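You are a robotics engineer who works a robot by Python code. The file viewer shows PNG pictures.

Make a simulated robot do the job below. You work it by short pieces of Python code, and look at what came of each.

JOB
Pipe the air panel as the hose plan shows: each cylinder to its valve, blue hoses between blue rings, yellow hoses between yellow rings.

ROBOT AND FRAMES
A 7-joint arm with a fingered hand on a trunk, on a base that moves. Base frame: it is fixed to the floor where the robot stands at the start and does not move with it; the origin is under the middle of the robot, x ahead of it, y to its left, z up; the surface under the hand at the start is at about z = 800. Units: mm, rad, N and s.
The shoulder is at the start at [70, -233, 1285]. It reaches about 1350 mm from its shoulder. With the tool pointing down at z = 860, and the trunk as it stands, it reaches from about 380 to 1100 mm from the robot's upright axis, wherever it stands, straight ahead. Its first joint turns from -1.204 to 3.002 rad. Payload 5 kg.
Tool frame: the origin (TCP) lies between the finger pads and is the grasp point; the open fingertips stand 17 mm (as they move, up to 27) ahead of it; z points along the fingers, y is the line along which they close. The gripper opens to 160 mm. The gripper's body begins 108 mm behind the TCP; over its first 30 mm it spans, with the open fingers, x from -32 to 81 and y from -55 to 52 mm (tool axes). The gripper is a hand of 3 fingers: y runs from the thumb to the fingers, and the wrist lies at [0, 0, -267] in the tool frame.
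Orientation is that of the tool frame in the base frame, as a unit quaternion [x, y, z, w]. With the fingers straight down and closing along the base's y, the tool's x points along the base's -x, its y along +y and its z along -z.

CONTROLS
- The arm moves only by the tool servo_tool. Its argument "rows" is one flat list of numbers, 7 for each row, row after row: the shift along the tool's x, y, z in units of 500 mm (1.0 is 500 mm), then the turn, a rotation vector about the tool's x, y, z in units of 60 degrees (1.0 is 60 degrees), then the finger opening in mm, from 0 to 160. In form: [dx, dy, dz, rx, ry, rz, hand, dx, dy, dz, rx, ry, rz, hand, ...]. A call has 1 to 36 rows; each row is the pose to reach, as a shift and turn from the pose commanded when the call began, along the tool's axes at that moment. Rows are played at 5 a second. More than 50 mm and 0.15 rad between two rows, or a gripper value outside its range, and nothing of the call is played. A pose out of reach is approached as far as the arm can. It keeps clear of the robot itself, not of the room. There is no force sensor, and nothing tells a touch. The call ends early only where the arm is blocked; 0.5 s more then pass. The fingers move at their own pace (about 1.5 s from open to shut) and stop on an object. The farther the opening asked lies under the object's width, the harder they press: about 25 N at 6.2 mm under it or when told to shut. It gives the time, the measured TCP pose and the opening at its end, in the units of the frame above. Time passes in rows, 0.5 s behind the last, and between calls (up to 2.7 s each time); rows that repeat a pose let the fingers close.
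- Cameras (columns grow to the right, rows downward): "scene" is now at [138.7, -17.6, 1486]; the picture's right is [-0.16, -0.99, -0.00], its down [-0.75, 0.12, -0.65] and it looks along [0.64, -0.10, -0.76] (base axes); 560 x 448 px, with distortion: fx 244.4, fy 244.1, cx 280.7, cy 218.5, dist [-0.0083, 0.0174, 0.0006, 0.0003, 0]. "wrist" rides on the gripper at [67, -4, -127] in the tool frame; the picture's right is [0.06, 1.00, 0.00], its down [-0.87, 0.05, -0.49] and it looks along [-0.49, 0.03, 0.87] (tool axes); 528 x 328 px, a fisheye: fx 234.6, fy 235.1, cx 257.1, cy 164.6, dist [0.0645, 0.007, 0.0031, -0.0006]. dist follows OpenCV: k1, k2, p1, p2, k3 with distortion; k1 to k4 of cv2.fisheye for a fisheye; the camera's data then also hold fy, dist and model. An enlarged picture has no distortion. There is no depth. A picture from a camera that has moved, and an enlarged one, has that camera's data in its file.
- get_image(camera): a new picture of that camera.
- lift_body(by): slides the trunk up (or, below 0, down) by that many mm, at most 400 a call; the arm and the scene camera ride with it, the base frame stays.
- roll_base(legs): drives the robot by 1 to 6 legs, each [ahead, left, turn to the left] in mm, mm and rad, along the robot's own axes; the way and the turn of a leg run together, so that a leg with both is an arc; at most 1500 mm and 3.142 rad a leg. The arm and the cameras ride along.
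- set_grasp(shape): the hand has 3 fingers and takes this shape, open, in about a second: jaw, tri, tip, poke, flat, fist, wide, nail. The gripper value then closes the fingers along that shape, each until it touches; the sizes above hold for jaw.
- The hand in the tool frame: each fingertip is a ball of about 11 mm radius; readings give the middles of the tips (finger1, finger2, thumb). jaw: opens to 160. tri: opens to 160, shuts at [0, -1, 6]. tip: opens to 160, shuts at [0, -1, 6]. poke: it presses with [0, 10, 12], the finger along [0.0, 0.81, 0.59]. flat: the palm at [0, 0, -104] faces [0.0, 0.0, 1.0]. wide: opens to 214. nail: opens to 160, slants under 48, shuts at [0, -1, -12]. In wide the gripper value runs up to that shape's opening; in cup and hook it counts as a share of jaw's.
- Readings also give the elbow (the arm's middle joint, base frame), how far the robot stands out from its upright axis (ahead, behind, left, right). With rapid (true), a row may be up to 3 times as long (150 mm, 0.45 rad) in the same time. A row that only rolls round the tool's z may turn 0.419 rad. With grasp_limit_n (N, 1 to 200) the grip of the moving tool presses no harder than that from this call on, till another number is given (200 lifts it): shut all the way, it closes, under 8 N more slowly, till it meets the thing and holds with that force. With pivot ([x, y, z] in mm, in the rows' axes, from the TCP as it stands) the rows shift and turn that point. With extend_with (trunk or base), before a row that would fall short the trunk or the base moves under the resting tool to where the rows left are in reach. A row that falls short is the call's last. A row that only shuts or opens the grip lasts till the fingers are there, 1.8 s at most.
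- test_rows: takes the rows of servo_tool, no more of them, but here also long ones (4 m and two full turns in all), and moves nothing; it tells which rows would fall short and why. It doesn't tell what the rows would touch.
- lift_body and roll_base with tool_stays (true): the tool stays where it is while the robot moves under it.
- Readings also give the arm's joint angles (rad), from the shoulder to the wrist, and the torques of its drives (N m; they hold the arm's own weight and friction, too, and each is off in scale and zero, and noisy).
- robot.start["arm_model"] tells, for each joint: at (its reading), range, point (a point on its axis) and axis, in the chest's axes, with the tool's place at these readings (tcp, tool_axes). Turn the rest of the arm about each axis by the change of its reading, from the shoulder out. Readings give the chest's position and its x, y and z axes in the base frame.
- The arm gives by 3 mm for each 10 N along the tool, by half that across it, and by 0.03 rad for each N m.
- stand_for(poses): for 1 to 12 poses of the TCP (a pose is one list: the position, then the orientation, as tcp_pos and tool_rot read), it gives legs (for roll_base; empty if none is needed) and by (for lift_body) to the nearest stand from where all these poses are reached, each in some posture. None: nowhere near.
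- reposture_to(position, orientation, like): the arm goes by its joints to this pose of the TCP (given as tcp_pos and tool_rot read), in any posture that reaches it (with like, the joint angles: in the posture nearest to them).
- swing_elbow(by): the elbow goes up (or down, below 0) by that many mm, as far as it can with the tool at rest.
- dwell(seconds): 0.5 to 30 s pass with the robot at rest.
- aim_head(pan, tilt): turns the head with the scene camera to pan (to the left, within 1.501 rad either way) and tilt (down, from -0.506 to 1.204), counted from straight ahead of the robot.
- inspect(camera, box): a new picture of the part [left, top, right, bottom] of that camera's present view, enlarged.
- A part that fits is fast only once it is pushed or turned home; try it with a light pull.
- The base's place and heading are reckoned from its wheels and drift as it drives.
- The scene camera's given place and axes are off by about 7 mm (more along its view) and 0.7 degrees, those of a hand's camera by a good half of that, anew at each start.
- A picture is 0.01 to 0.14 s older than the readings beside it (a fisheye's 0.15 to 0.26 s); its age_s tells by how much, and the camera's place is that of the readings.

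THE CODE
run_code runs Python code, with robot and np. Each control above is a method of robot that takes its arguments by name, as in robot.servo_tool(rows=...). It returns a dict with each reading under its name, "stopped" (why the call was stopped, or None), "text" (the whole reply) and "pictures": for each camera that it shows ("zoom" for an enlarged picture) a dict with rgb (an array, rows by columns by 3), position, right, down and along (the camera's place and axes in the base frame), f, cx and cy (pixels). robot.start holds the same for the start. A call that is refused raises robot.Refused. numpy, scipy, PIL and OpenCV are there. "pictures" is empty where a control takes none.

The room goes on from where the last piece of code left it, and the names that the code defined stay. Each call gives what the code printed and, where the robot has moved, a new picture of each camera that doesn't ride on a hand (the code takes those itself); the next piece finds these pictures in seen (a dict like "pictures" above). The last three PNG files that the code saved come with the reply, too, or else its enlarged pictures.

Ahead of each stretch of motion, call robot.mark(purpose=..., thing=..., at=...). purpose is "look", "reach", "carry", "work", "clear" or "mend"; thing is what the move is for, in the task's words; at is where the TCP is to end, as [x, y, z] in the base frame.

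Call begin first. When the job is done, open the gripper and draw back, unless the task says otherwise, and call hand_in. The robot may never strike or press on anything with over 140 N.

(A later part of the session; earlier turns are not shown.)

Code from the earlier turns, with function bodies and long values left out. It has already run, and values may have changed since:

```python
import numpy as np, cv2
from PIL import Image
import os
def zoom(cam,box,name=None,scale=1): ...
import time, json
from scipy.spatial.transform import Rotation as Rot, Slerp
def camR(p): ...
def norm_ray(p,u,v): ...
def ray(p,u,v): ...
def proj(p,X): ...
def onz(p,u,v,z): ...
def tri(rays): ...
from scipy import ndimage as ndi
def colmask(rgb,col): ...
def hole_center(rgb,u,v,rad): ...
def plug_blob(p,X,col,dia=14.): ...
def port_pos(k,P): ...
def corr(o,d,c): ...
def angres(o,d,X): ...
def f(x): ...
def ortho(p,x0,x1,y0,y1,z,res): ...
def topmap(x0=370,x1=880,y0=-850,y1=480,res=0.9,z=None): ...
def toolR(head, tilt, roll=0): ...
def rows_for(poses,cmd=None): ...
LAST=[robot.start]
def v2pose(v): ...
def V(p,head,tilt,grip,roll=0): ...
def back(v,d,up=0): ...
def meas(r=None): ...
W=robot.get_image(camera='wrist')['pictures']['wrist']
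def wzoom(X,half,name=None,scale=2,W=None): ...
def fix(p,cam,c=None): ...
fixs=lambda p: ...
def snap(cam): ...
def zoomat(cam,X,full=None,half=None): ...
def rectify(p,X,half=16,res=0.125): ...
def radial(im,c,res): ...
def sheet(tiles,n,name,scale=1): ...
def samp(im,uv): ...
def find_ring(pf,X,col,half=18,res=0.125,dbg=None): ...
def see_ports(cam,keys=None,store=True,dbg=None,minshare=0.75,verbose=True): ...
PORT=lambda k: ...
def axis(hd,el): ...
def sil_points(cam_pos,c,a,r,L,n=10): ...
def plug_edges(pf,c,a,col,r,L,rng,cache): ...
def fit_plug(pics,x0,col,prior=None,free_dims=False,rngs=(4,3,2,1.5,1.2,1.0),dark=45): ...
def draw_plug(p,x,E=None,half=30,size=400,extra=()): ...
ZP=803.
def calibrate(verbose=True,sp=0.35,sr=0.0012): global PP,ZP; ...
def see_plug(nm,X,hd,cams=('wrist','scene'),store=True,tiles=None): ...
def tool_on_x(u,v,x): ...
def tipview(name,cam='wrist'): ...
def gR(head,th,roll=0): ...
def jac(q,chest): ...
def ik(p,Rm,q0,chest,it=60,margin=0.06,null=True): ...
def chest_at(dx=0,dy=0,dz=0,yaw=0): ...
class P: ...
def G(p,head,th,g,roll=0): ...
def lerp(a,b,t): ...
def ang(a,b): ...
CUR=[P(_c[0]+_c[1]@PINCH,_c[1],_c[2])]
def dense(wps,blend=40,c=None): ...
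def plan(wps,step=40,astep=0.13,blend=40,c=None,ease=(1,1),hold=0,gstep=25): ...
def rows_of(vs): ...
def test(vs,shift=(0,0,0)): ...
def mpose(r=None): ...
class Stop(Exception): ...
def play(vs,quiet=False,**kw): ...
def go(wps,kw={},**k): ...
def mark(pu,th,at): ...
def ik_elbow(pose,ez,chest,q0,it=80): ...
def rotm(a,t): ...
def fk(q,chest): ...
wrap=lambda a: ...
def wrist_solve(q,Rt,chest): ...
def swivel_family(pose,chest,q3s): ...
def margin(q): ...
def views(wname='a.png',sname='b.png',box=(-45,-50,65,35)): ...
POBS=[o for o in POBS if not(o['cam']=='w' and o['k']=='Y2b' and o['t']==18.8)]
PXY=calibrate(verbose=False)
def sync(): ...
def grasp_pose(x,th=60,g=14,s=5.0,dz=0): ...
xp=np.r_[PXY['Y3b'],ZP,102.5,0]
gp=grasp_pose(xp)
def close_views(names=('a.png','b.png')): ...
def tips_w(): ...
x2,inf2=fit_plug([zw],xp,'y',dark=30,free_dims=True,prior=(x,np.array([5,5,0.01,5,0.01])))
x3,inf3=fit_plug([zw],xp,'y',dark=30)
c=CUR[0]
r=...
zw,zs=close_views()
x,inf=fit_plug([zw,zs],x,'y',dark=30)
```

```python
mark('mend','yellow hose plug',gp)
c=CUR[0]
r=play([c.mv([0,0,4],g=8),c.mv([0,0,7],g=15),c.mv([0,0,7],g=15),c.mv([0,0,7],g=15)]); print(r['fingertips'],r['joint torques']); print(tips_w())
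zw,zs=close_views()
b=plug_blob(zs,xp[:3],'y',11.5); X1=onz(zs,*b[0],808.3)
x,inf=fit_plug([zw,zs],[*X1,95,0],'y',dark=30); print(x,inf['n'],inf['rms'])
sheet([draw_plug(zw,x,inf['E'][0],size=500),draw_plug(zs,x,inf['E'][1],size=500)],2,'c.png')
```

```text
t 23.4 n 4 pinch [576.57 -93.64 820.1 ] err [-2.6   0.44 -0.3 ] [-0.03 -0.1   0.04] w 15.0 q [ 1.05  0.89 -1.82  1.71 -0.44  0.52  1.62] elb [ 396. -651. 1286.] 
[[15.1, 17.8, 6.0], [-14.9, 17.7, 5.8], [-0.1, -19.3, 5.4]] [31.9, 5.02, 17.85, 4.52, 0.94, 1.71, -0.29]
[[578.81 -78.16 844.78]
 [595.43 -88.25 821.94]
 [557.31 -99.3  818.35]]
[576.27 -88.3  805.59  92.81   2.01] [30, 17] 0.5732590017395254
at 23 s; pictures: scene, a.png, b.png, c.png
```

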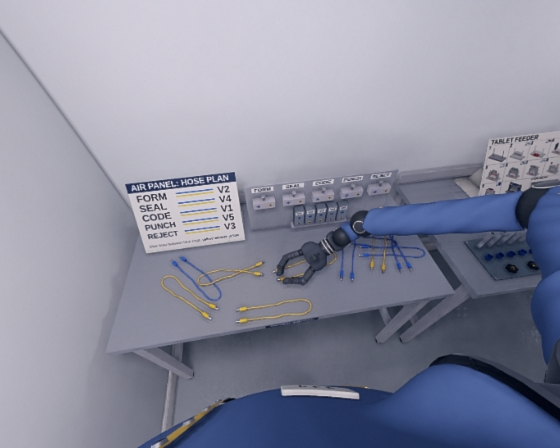

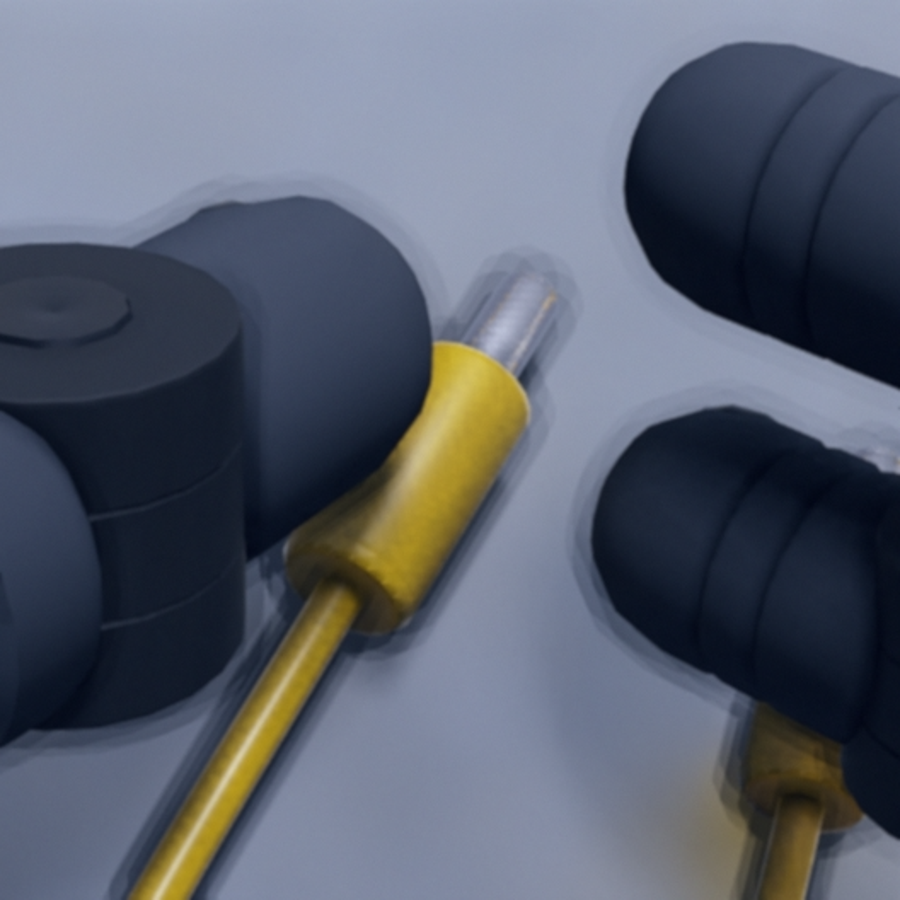

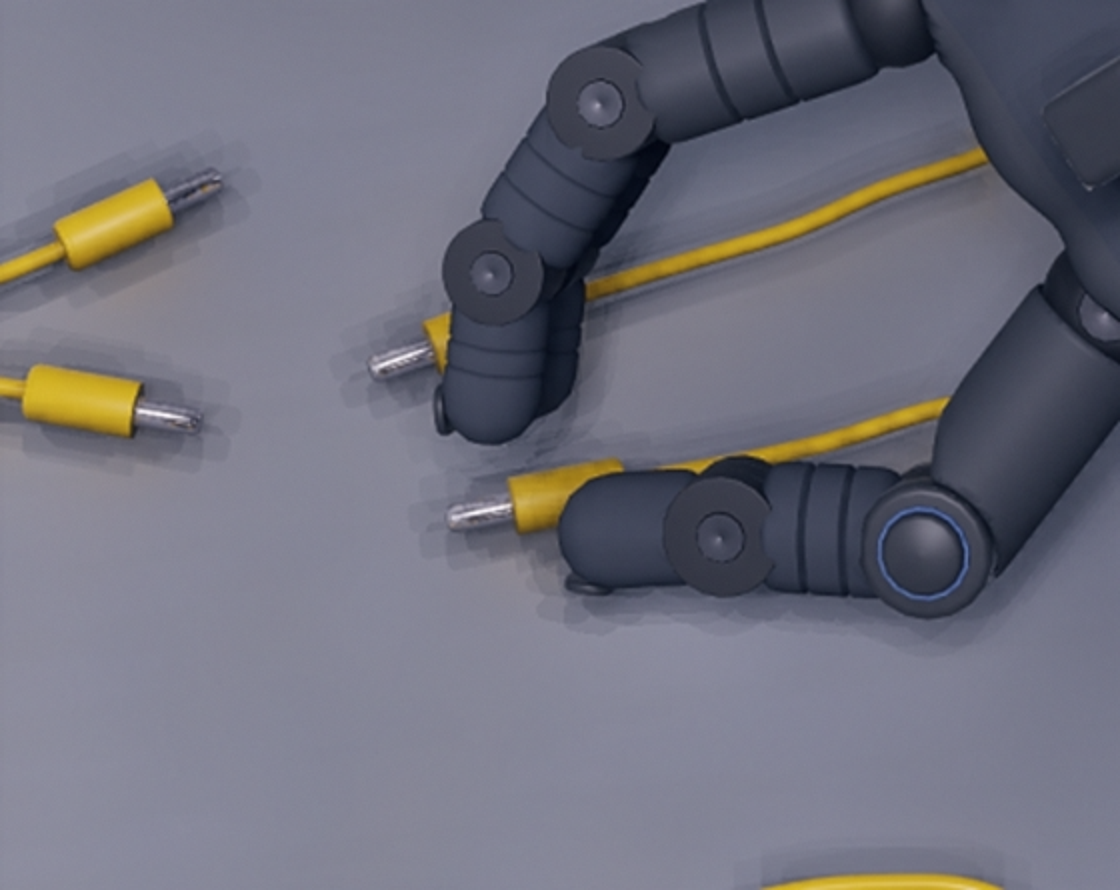

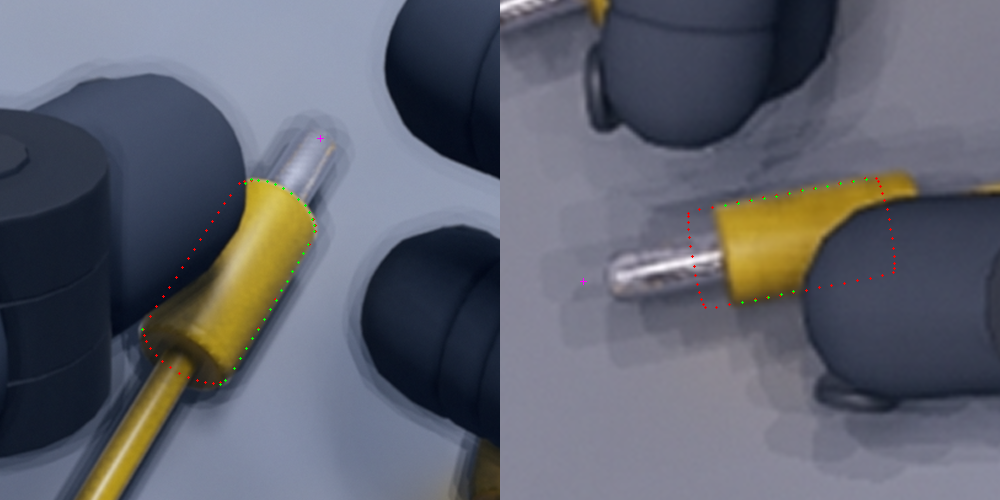

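```python
def hand_caps(tips=None,pose=None):
    """capsules (a,b,r) of the fingers in the base frame"""
    tips=np.array(LAST[0]['fingertips'] if tips is None else tips); p,Rm=pose or meas(); C=[]
    for i,t in enumerate(tips):
        if i==2: dip=t+[0,-10.5,-20.8]; pip=np.array([0,-46+0.45*(t[1]),-52.]); base=np.array([0,-36,-105.]); r=11.6
        else: dip=t+[0,20.6,-16.8]; pip=np.array([t[0],47.5+0.45*t[1],-49.5]); base=np.array([t[0],30,-104.]); r=10.8
        C+=[(t,dip,r),(dip,pip,r+0.7),(pip,base,r+2),(dip+[-6,0,0],dip+[6,0,0],11.5),(pip+[-6,0,0],pip+[6,0,0],14)]
    return [(p+Rm@a,p+Rm@b,r) for a,b,r in C]
def occluded(o,X,caps,mg=1.0):
    X=np.atleast_2d(X); D=X-o; Ln=np.linalg.norm(D,axis=1); D=D/Ln[:,None]; occ=np.zeros(len(X),bool)
    for a,b,r in caps:
        for t in np.linspace(0,1,9):
            c=a+(b-a)*t-o; s=D@c; d=np.linalg.norm(c-D*s[:,None],axis=1); occ|=(d<r+mg)&(s<Ln+4)&(s>0)
    return occ
_pe=plug_edges
def plug_edges(pf,c,a,col,r,L,rng,cache):
    if 'cm' not in cache:
        cache['cm']=ndi.gaussian_filter(colmask(pf['rgb'],col),0.7); cache['g']=pf['rgb'].astype(float).mean(-1)
    cm,g=cache['cm'],cache['g']
    P3=sil_points(pf['position'],c,a,r,L); uv=proj(pf,P3); n=len(P3)//4; ctr=proj(pf,c)
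    N=np.zeros_like(uv)
    for i in range(4):
        t=np.gradient(uv[i*n:(i+1)*n],axis=0); nn=np.c_[t[:,1],-t[:,0]]; nn/=np.linalg.norm(nn,axis=1)[:,None]+1e-9
        N[i*n:(i+1)*n]=nn*np.sign(((uv[i*n:(i+1)*n]-ctr)*nn).sum(1))[:,None]
    s=pf['f']/((c-pf['position'])@camR(pf)[:,2]); rp=max(3,rng*s); ds=np.linspace(-rp,rp,41)
    Q=uv[:,None]+N[:,None]*ds[None,:,None]; Pv=samp(cm,Q); Gv=samp(g,Q)
    hi=Pv[:,:5].mean(1); lo=Pv[:,-5:].mean(1); con=hi-lo
    ok=(con>0.3)&(lo<(0.1 if col=='y' else 0.62))&(hi>(0.25 if col=='y' else 0.6))
    ok&=Gv[:,-5:].mean(1)>cache.get('dark',30)
    H,Wd=cm.shape; ok&=(Q[:,:,0].min(1)>0)&(Q[:,:,1].min(1)>0)&(Q[:,:,0].max(1)<Wd-1)&(Q[:,:,1].max(1)<H-1)
    # edge by the share of plug colour, taken in linear colour so that blur does not shift it
    RGB=samp(pf['rgb'].astype(float),Q); ch=((RGB[...,0]+RGB[...,1])/2-RGB[...,2])*(1 if col=='y' else -1)
    fr=np.clip(((Pv-lo[:,None])/np.maximum(con[:,None],1e-6)-0.25)*2,0,1); off=-rp+(fr.sum(1)-0.5)*(ds[1]-ds[0])
    q=uv+N*off[:,None]
    if pf.get('caps'):
        dep=np.linalg.norm(P3-pf['position'],axis=1)
        Xq=np.array([pf['position']+ray(pf,*u)[1]*d for u,d in zip(q,dep)])
        ok&=~occluded(pf['position'],Xq,pf['caps'],0.8)
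    return q,N,ok,s
def close_pics(X=None,sh=30):
    X=mpose().p if X is None else X; out=[]
    for cam,h in(('wrist',50),('scene',sh)):
        z=fix(zoomat(cam,X,half=h),cam); z['caps']=hand_caps(); out.append(z)
    return out
zz=close_pics()
x,inf=fit_plug(zz,[576,-91.5,808.3,93,0],'y',dark=25); print(x,inf['n'],inf['rms'],inf['sd'])
x2,inf2=fit_plug(zz,x,'y',dark=25,free_dims=True,rngs=(1.5,1,1)); print(x2,inf2['n'],inf2['rms'],inf2['sd'])
sheet([draw_plug(zz[0],x,inf['E'][0],size=600),draw_plug(zz[1],x,inf['E'][1],size=600)],2,'c.png')
```

```text
[575.68 -91.27 809.48  92.33  -0.13] [30, 31] 1.5142882552817638 [0.03 0.07 0.1  0.25 0.74]
[575.8  -91.41 809.84  91.71  -4.63   5.58  23.69] [31, 24] 1.1580086668059308 [0.06 0.14 0.25 0.31 1.33 0.05 0.16]
at 23 s; pictures: c.png
```

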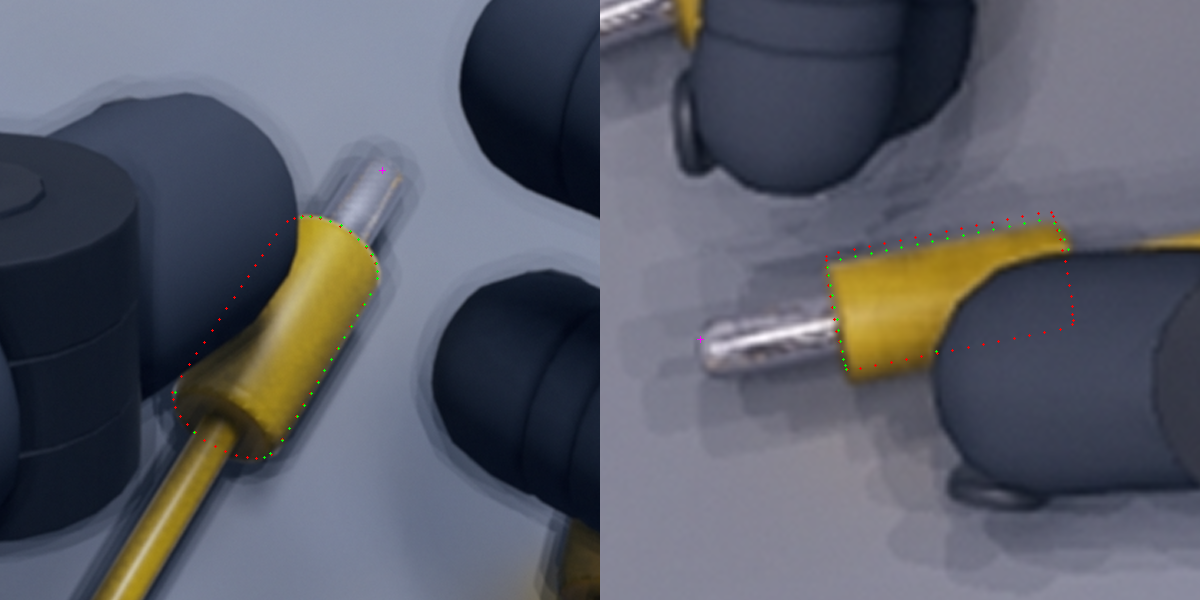

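```python
ZP=808.0
sync()
xp=np.array([575.5,-91.3,ZP,92.5,0]); gp=grasp_pose(xp,th=55,g=12,s=3.0)
r=go([gp.mv([0,0,6]),gp.mv([0,0,-1.5])],step=6,astep=0.06,blend=5,hold=2); print(r['fingertips'],r['joint torques']); print(tips_w())
c=CUR[0]
r=play([c.mv([0,0,-0.5],g=0),c.mv([0,0,-1],g=0),c.mv([0,0,-1.5],g=0)]+[c.mv([0,0,-1.5],g=0)]*3,grasp_limit_n=5); print(r['fingertips'],r['joint torques']); print(tips_w())
zw,zs=close_views()
```

```text
t 25.6 n 9 pinch [576.89 -95.37 814.7 ] err [ 1.26 -1.07  3.  ] [ 0.27  0.09 -0.01] w 12.5 q [ 1.    0.94 -1.79  1.81 -0.36  0.29  1.74] elb [ 368. -667. 1284.] 
[[15.5, 18.0, 5.8], [-15.3, 16.7, 6.4], [0.0, -17.2, 3.5]] [27.74, 6.89, 16.14, 3.79, 0.51, 0.51, -0.2]
[[581.77 -78.46 838.58]
 [595.71 -93.22 815.36]
 [558.79 -98.58 815.09]]
t 27.4 n 6 pinch [579.35 -95.07 812.82] err [ 3.72 -0.78  2.62] [ 0.29 -0.27 -0.2 ] w 0.0 q [ 1.    0.94 -1.79  1.81 -0.35  0.29  1.73] elb [ 368. -669. 1280.] 
[[14.9, 6.1, 4.5], [-15.2, 12.2, 6.3], [-0.5, -7.8, 4.1]] [24.99, 6.43, 13.49, 3.81, -0.57, 0.27, -0.05]
[[574.13 -83.15 832.4 ]
 [594.21 -94.38 811.98]
 [569.64 -95.13 816.06]]
at 27 s; pictures: scene, a.png, b.png
```

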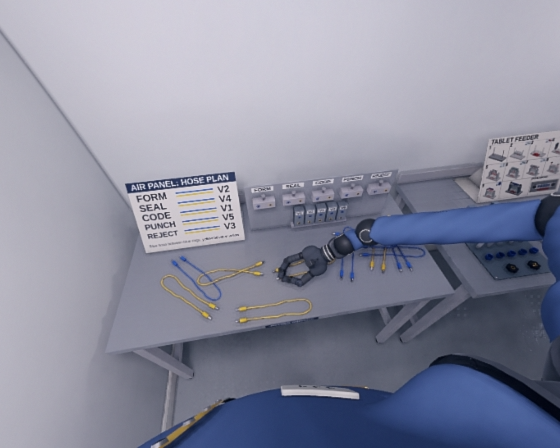

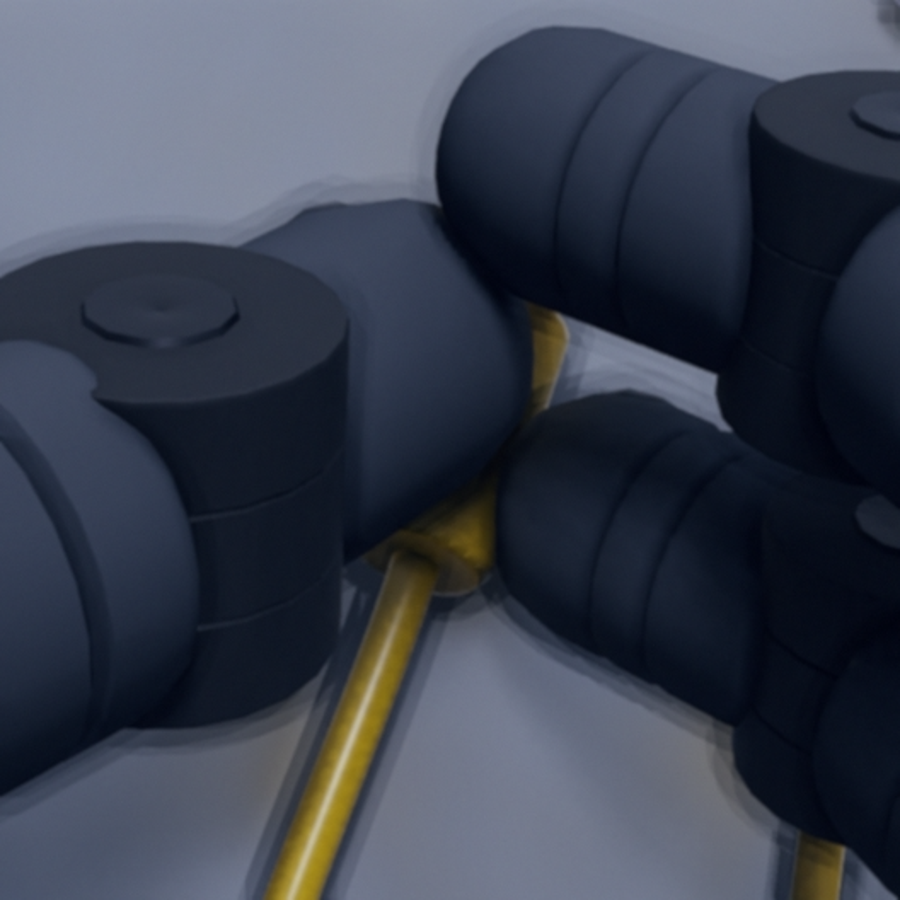

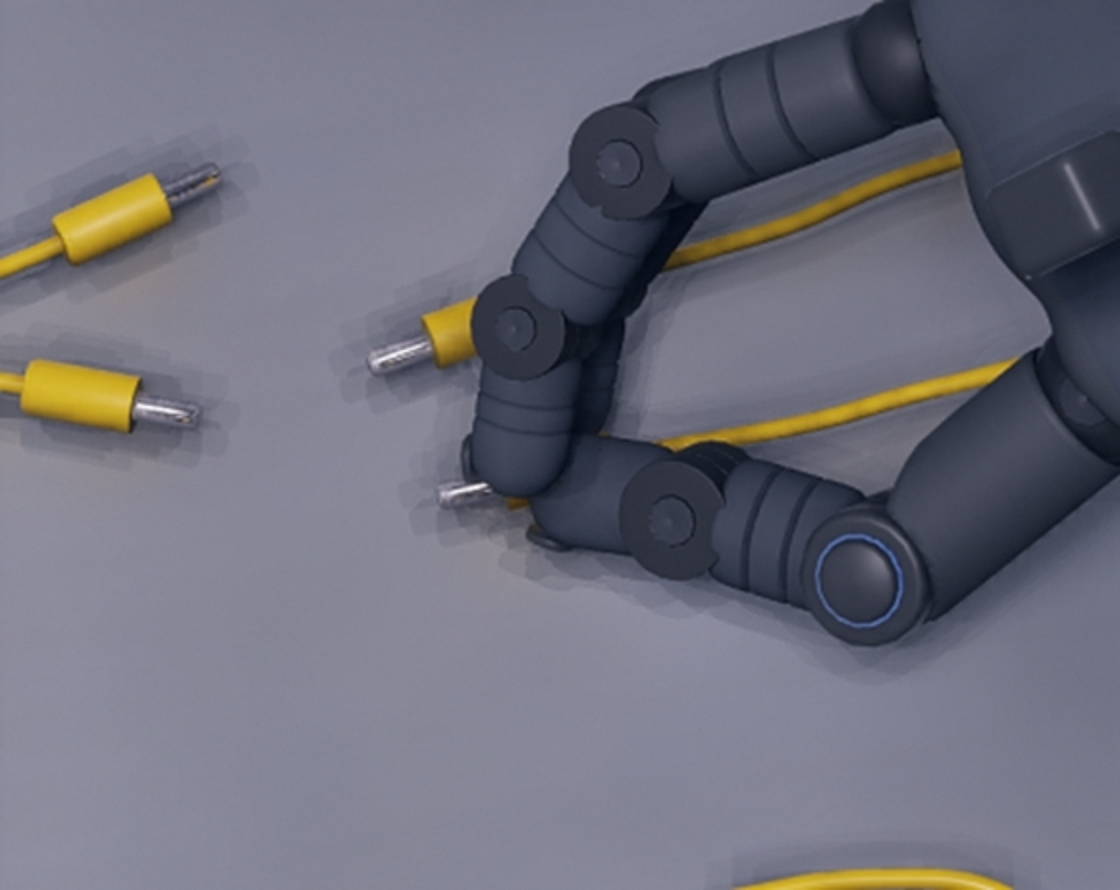

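```python
c=CUR[0]
mark('carry','yellow hose plug',c.mv([0,0,20]))
r=play([c.mv([0,0,z]) for z in(3,7,12,17,20,20,20)]); print(r['fingertips'],r['joint torques']); print(tips_w())
zw,zs=close_views()
```

```text
t 29.1 n 7 pinch [578.21 -94.68 830.81] err [ 2.58 -0.38  0.61] [ 0.22  0.   -0.06] w 0.0 q [ 1.02  0.96 -1.8   1.84 -0.36  0.28  1.76] elb [ 366. -669. 1296.] 
[[14.9, 5.9, 6.2], [-14.8, 7.7, 5.4], [-0.3, -6.3, 4.1]] [28.21, 5.78, 17.46, 5.27, 1.32, 1.42, -0.18]
[[572.81 -81.41 849.34]
 [588.98 -95.87 828.96]
 [569.72 -94.2  834.81]]
at 29 s; pictures: scene, a.png, b.png
```

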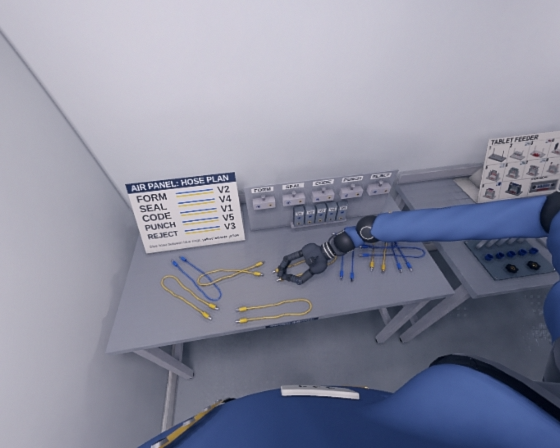

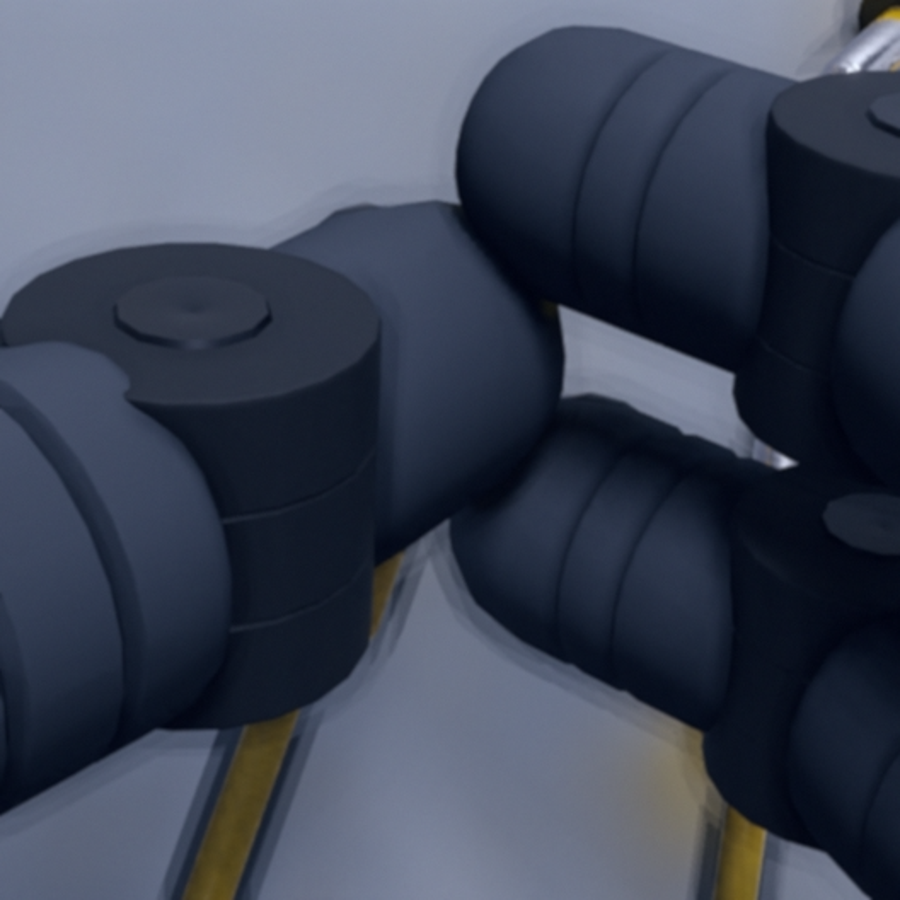

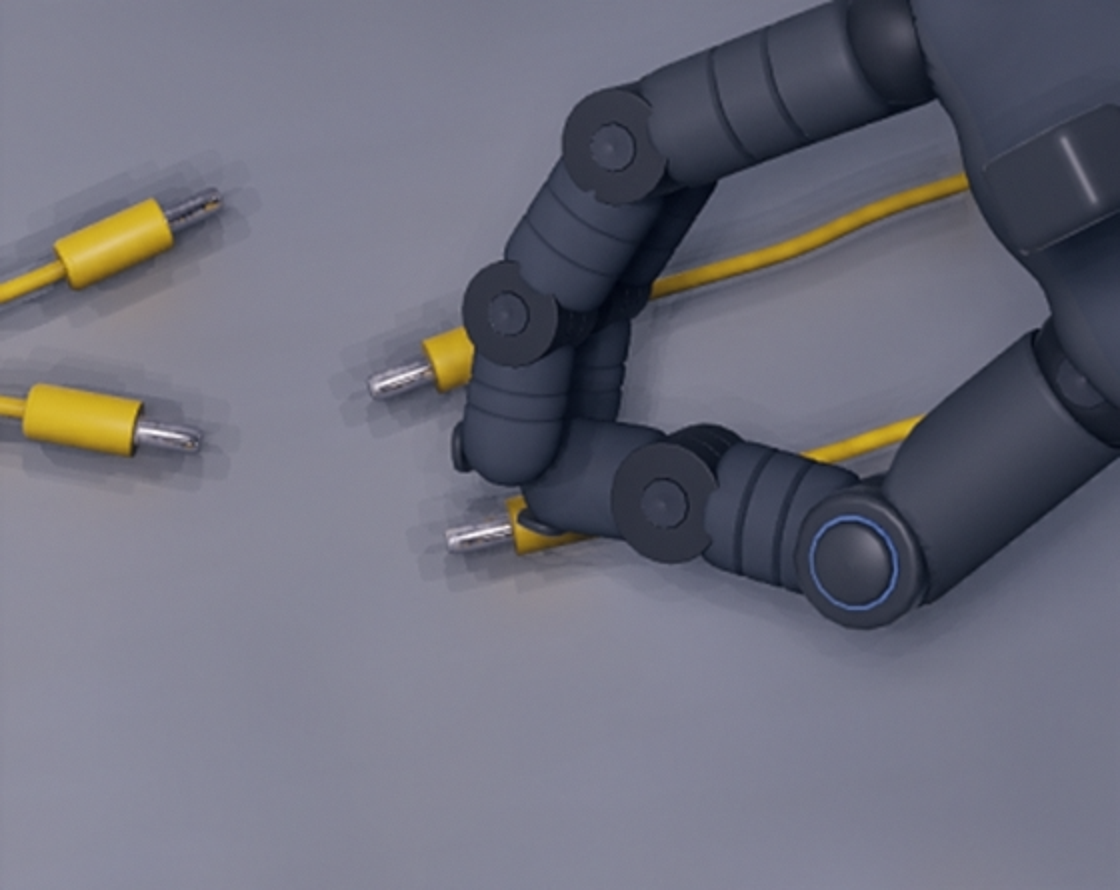

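```python
fs=sorted(os.listdir('pics')); print(len(fs))
def loadpic(fn):
    j=json.load(open('pics/'+fn+'.json')); j['rgb']=np.array(Image.open('pics/'+fn+'.png').convert('RGB'))
    for k in('position','right','down','along'): j[k]=np.array(j[k])
    return j
print(open('pics/'+[f for f in fs if f.endswith('wrist.json')][1]).read())
# nail pose at t=5.2
pn=np.array([634.9,-143.8,897.2]);Rn=Rot.from_quat([0.731,-0.612,-0.232,-0.193]).as_matrix()
Fw=fix(W,'wrist')
def on_x(F,u,v,x):
    o,d=ray(F,u,v); o=Rn.T@(o-pn); d=Rn.T@d; return o+d*(x-o[0])/d[0]
for nm,u,v,x in(('thDIP',338,297,11.6),('thPIP',205,357,14.3),('f1DIP',686,268,26.5),('f1PIP',828,338,27.2)):
    print(nm,on_x(Fw,u/2-.25,v/2-.25,x))
z=zoom('scene',[200,300,330,360],'a.png',2); zf=fixs(z)
Image.fromarray(topmap(x0=330,res=0.9,z=801.5)).save('b.png')
```

```text
684
{"position": [622.9, -93.2, 1323.1], "right": [-0.0617, 0.9981, 0.0014], "down": [0.8688, 0.053, 0.4923], "along": [0.4913, 0.0315, -0.8705], "f": 234.6, "cx": 257.1, "cy": 164.6, "fy": 235.1, "dist": [0.0645, 0.007, 0.0031, -0.0006], "model": "fisheye", "age_s": 0.245}
thDIP [ 11.6  -50.34 -20.83]
thPIP [ 14.3  -69.6  -58.86]
f1DIP [ 26.5   45.26 -21.37]
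f1PIP [ 27.2   67.61 -57.9 ]
at 29 s; pictures: a.png, b.png
```

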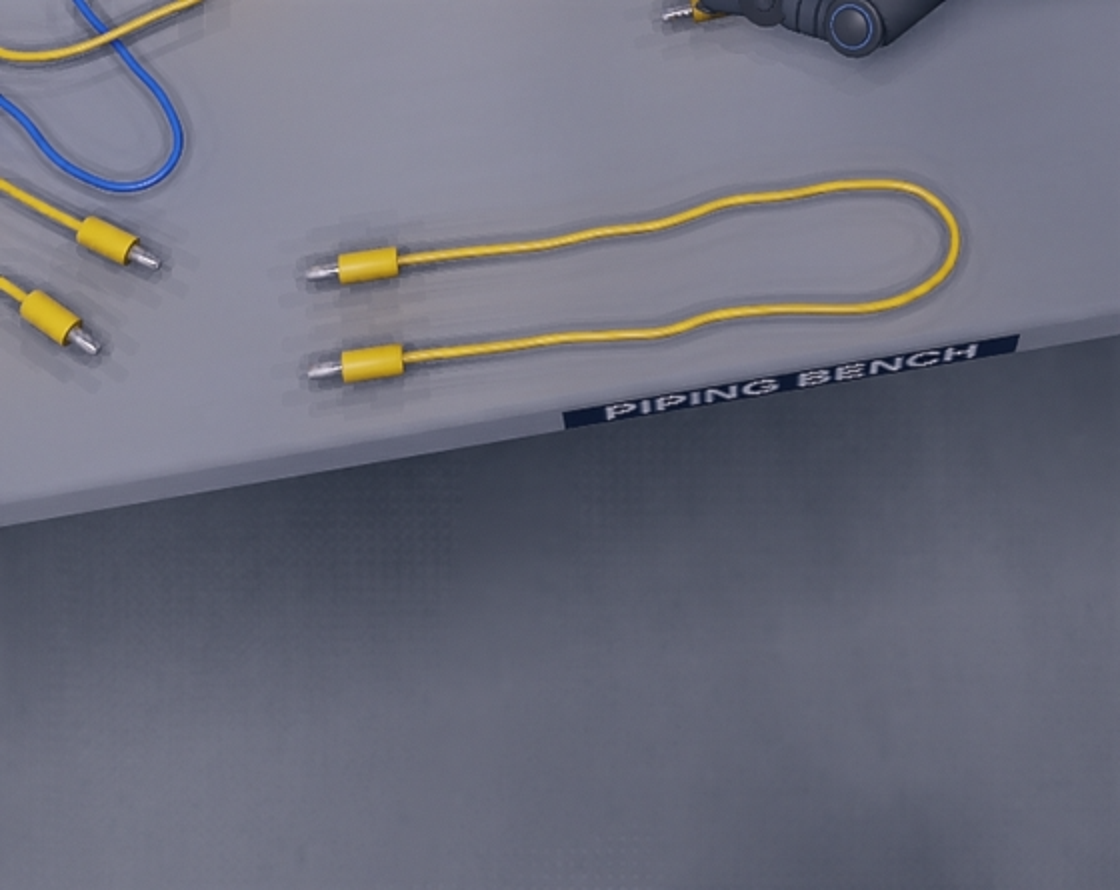

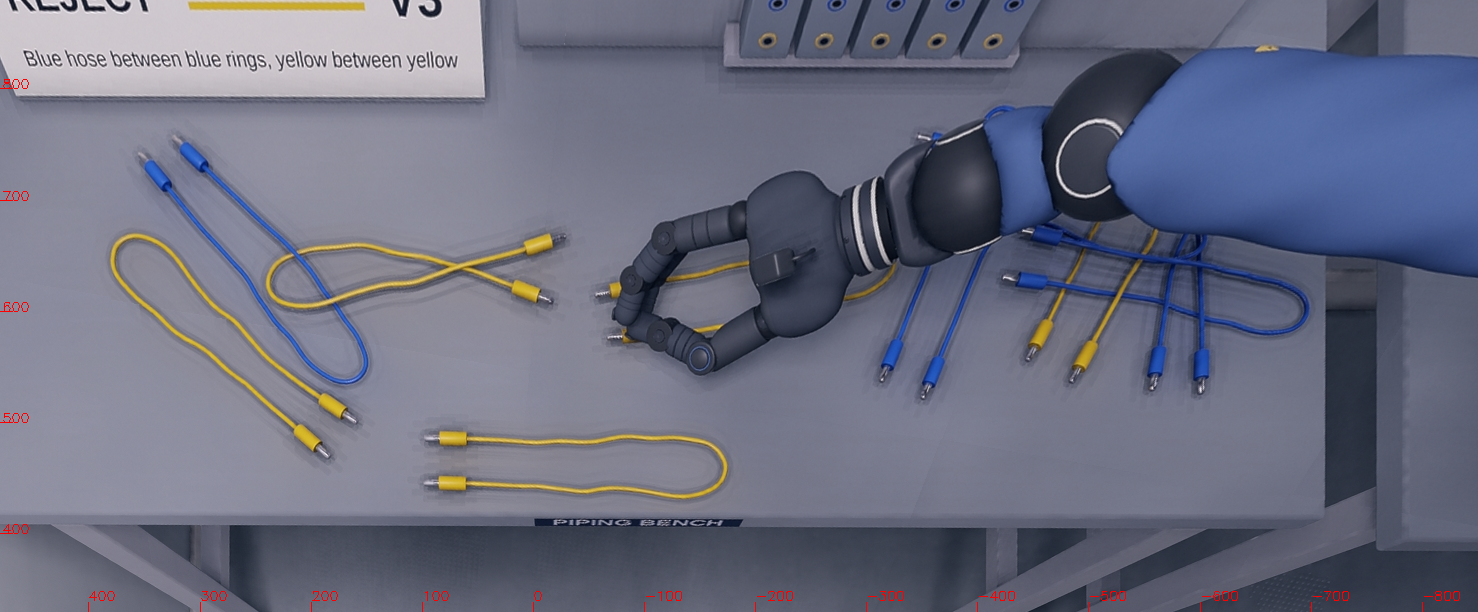

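```python
_t=CUR[0].tcp; PINCH=np.zeros(3); CUR[0]=P(_t,CUR[0].R,CUR[0].g)
def hR(head,tilt,roll=0):
    t=np.radians(tilt); x=np.array([np.cos(t),0,np.sin(t)]); z=np.array([np.sin(t),0,-np.cos(t)])
    return (Rot.from_euler('z',head,degrees=True)*Rot.from_euler('x',roll,degrees=True)).as_matrix()@np.c_[x,np.cross(z,x),z]
def H(p,head,tilt,g,roll=0): return P(p,hR(head,tilt,roll),g)
TZ=801.4; ZP=TZ+5.75; EDGE=415.
sync()
a=H([577,-91,TZ+65],93,0,60)
mark('mend','yellow hose plug',a)
vs=plan([CUR[0].mv([0,0,25],g=20),a],blend=30); print(test(vs+plan([H([577,-91,TZ],93,0,22),H([560,-110,TZ+50],110,0,0),H([365,-260,TZ+30],165,0,0),H([360,-260,TZ-10],170,0,0),H([365,-260,TZ-30],170,30,0)],c=a)))
play(vs)
r=robot.set_grasp(shape='nail'); CUR[0].g=160
r=go([H([577,-91,TZ+28],93,0,22)],hold=3,gstep=30); print(r['fingertips'])
views()
```

```text
every row is in reach
t 31.7 n 11 pinch [577.2 -92.6 866.7] err [ 0.2 -1.6  0.3] [-0.15 -0.33  0.16] w 58.5 q [ 1.34  0.55 -1.88  2.   -1.26 -0.36  2.94] elb [ 549. -494. 1360.] 
t 35.1 n 10 pinch [577.2 -91.6 831.3] err [ 0.2 -0.6  1.9] [-0.16 -0.    0.24] w 27.1 q [ 1.3   0.53 -1.9   1.94 -1.22 -0.39  2.9 ] elb [ 551. -487. 1339.] 
[[14.3, 21.0, -11.8], [-15.2, 22.3, -12.8], [0.0, -27.4, -13.9]]
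at 35 s; pictures: scene, a.png, b.png
```

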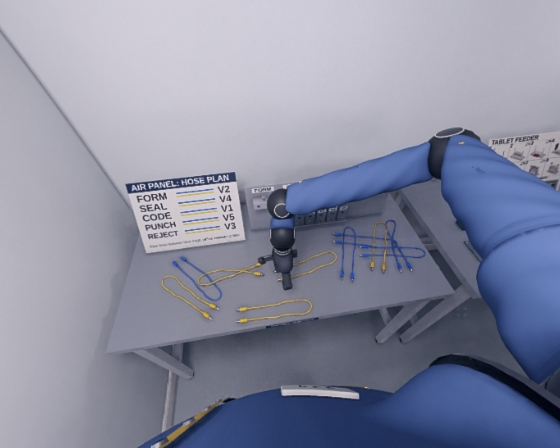

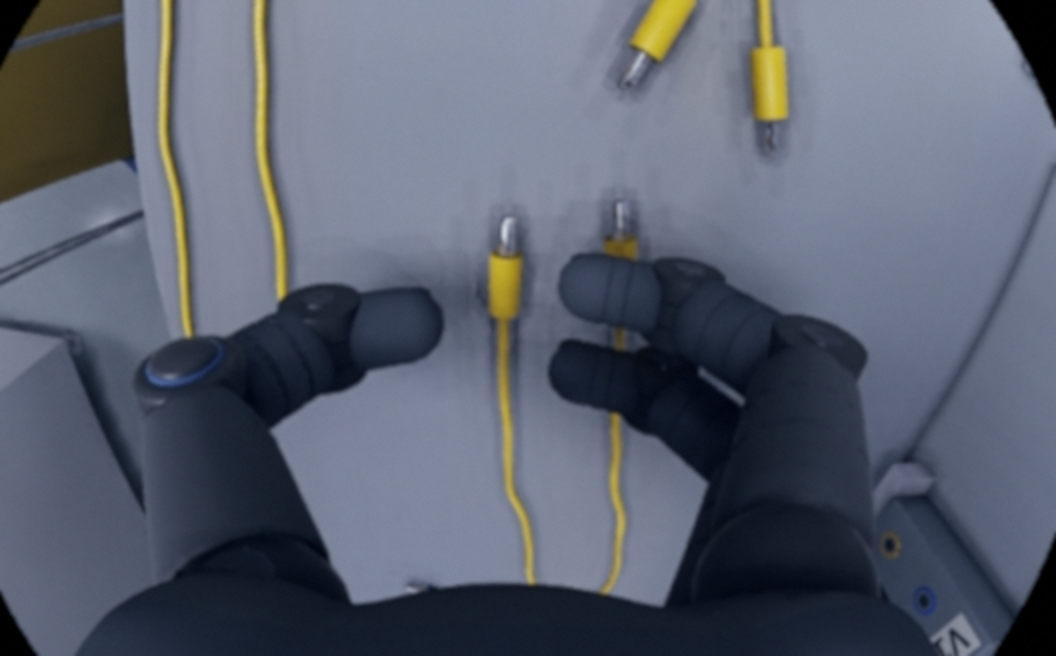

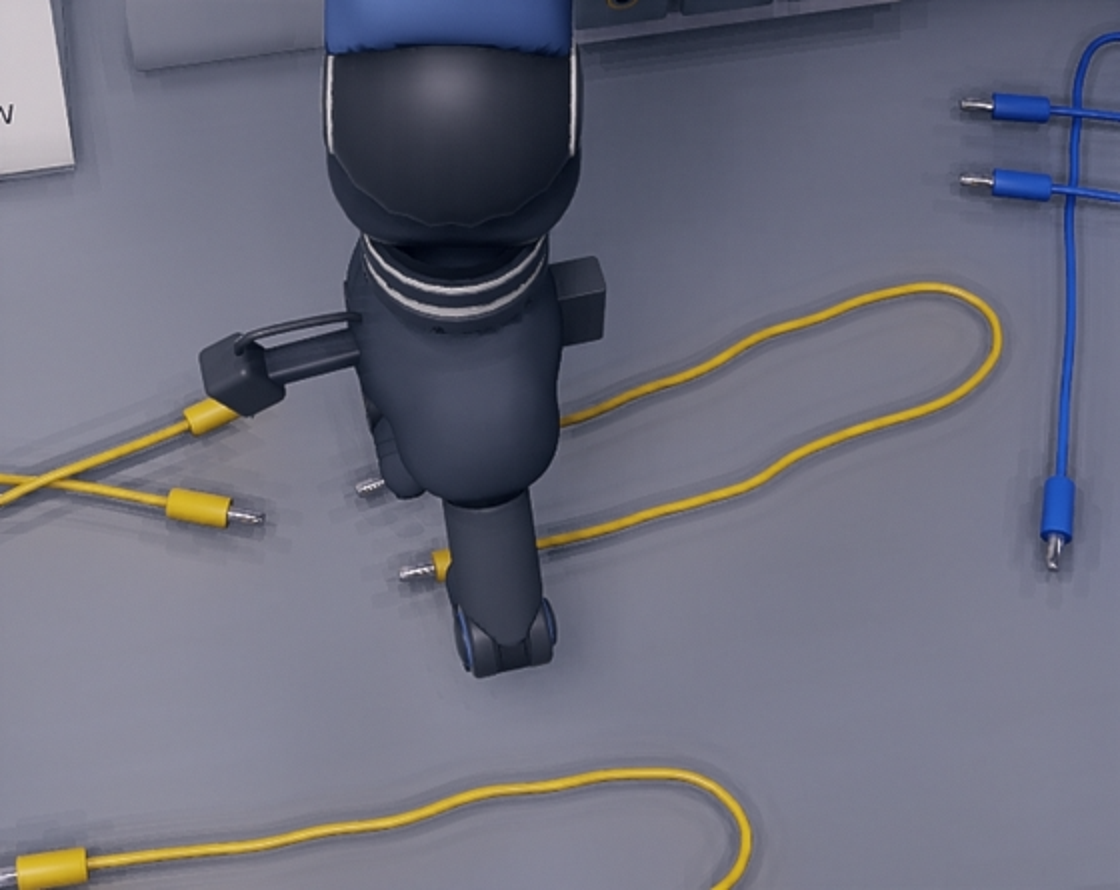

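```python
def table_plug(X,hd,col,cams=('wrist',),name=None,zsig=0.3,elsig=1.0):
    pics=[]
    for cam in cams:
        z=zoomat(cam,X,half=45 if cam=='wrist' else 30); zf=fix(z,cam); zf['caps']=hand_caps(); pics.append(zf)
    b=plug_blob(pics[0],np.array(X,float),col,11.5); X1=onz(pics[0],*b[0],X[2])
    x,inf=fit_plug(pics,[*X1,hd,0],col,prior=(np.r_[X1,hd,0],np.array([50,50,zsig,50,elsig])),dark=25)
    print('plug',x,inf['n'],round(inf['rms'],2))
    if name: sheet([draw_plug(p,x,E,size=400) for p,E in zip(pics,inf['E'])],len(pics),name)
    return x
x=table_plug([577,-91,ZP],93,'y',name='c.png')
sync()
g0=H([x[0],x[1],TZ+1],x[3],0,21); g0=g0.mv(g0.R@[0,1,0])
r=go([g0.mv([0,0,12]),g0.mv([0,0,-1.5])],step=10,blend=8,hold=1); print(r['fingertips'],r['joint torques'])
c=CUR[0]
r=play([c.mv(g=0)]*2,grasp_limit_n=5); print(r['fingertips'],r['joint torques'])
zw,zs=close_views()
```

```text
plug [576.65 -91.44 806.77  94.27   0.88] [48] 1.23
t 36.8 n 6 pinch [577.8 -90.7 803.4] err [0.15 0.67 2.5 ] [ 0.43 -0.71 -0.22] w 20.9 q [ 1.26  0.53 -1.91  1.91 -1.18 -0.43  2.84] elb [ 545. -490. 1324.] 
[[14.6, 18.7, -13.0], [-15.1, 21.2, -11.2], [0.1, -22.3, -13.4]] [32.79, -3.53, 14.4, 2.29, -0.49, 0.51, -0.1]
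t 38.3 n 2 pinch [577.6 -91.2 803.2] err [-0.05  0.17  2.3 ] [ 0.43 -0.71 -0.3 ] w 4.3 q [ 1.26  0.53 -1.91  1.91 -1.18 -0.42  2.84] elb [ 545. -490. 1324.] 
[[15.1, 12.1, -12.6], [-16.0, 12.2, -10.5], [0.1, -15.4, -13.0]] [33.0, -5.28, 14.78, 2.79, -0.06, 0.48, -0.18]
at 38 s; pictures: scene, c.png, a.png, b.png
```

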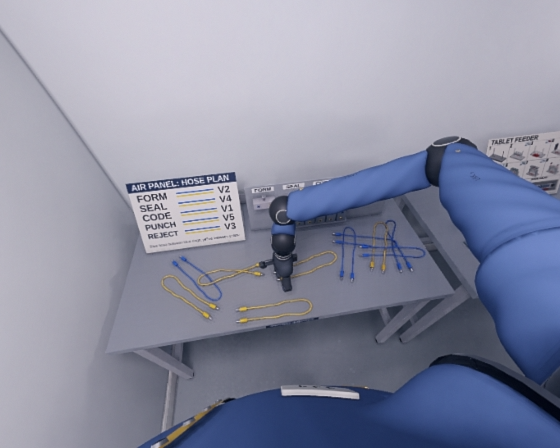

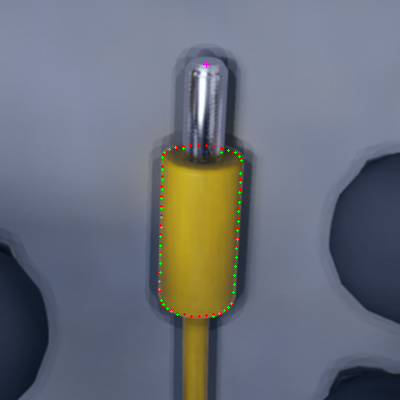

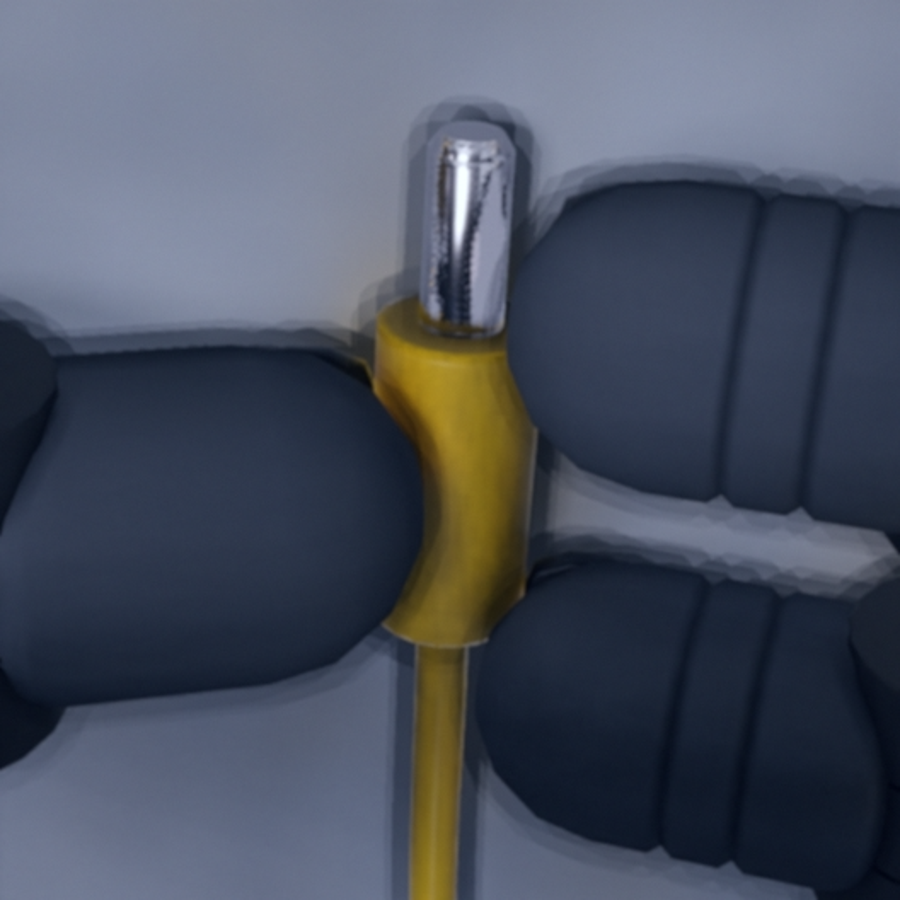

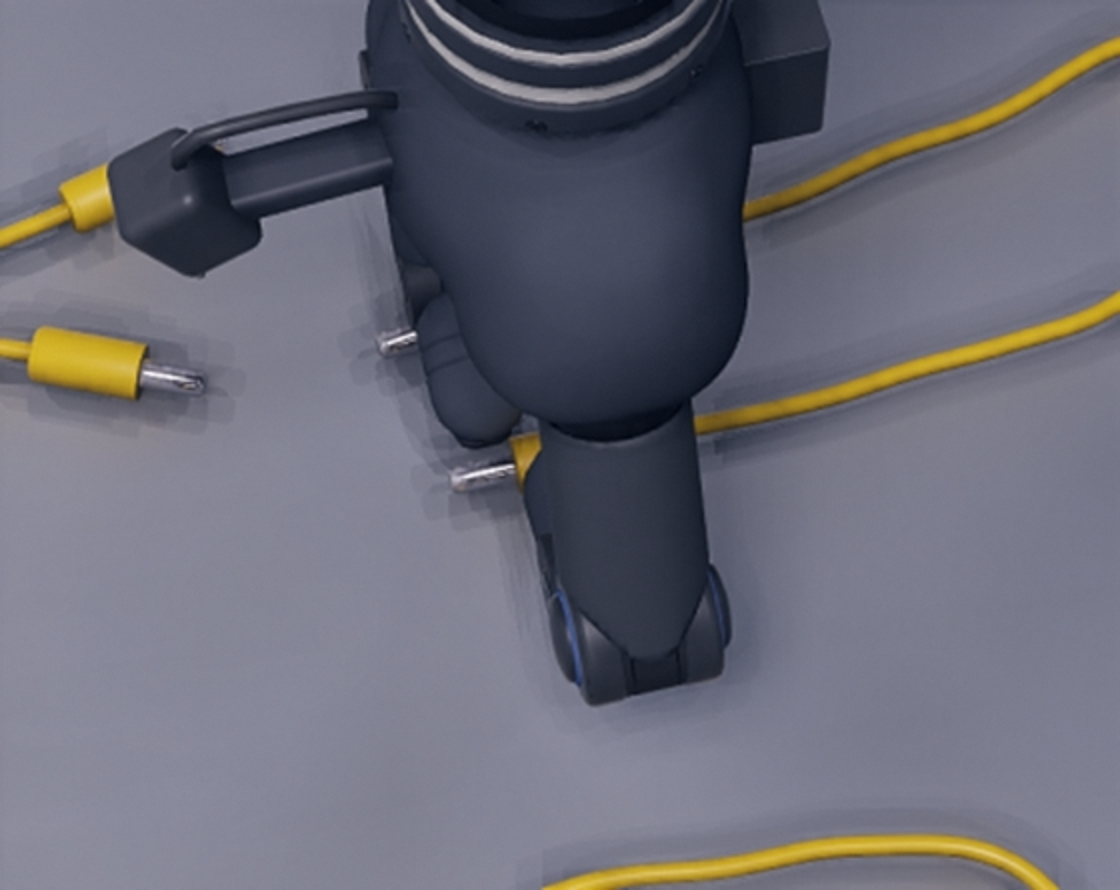

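```python
c=CUR[0]
mark('carry','yellow hose plug',c.mv([0,0,40]))
r=play([c.mv([0,0,z]) for z in(0,4,12,20,28,36,40,40,40)]); print(r['fingertips'],r['joint torques'])
zw,zs=close_views()
```

```text
t 40.2 n 9 pinch [576.4 -92.2 838.7] err [-1.25 -0.83 -2.2 ] [-0.08 -0.08 -0.22] w 4.1 q [ 1.31  0.54 -1.89  1.96 -1.23 -0.38  2.89] elb [ 549. -488. 1346.] 
[[15.3, 11.3, -12.4], [-14.5, 12.0, -10.1], [0.1, -15.4, -13.0]] [39.4, -4.84, 18.71, 2.9, -0.83, 0.22, -0.27]
at 40 s; pictures: scene, a.png, b.png
```

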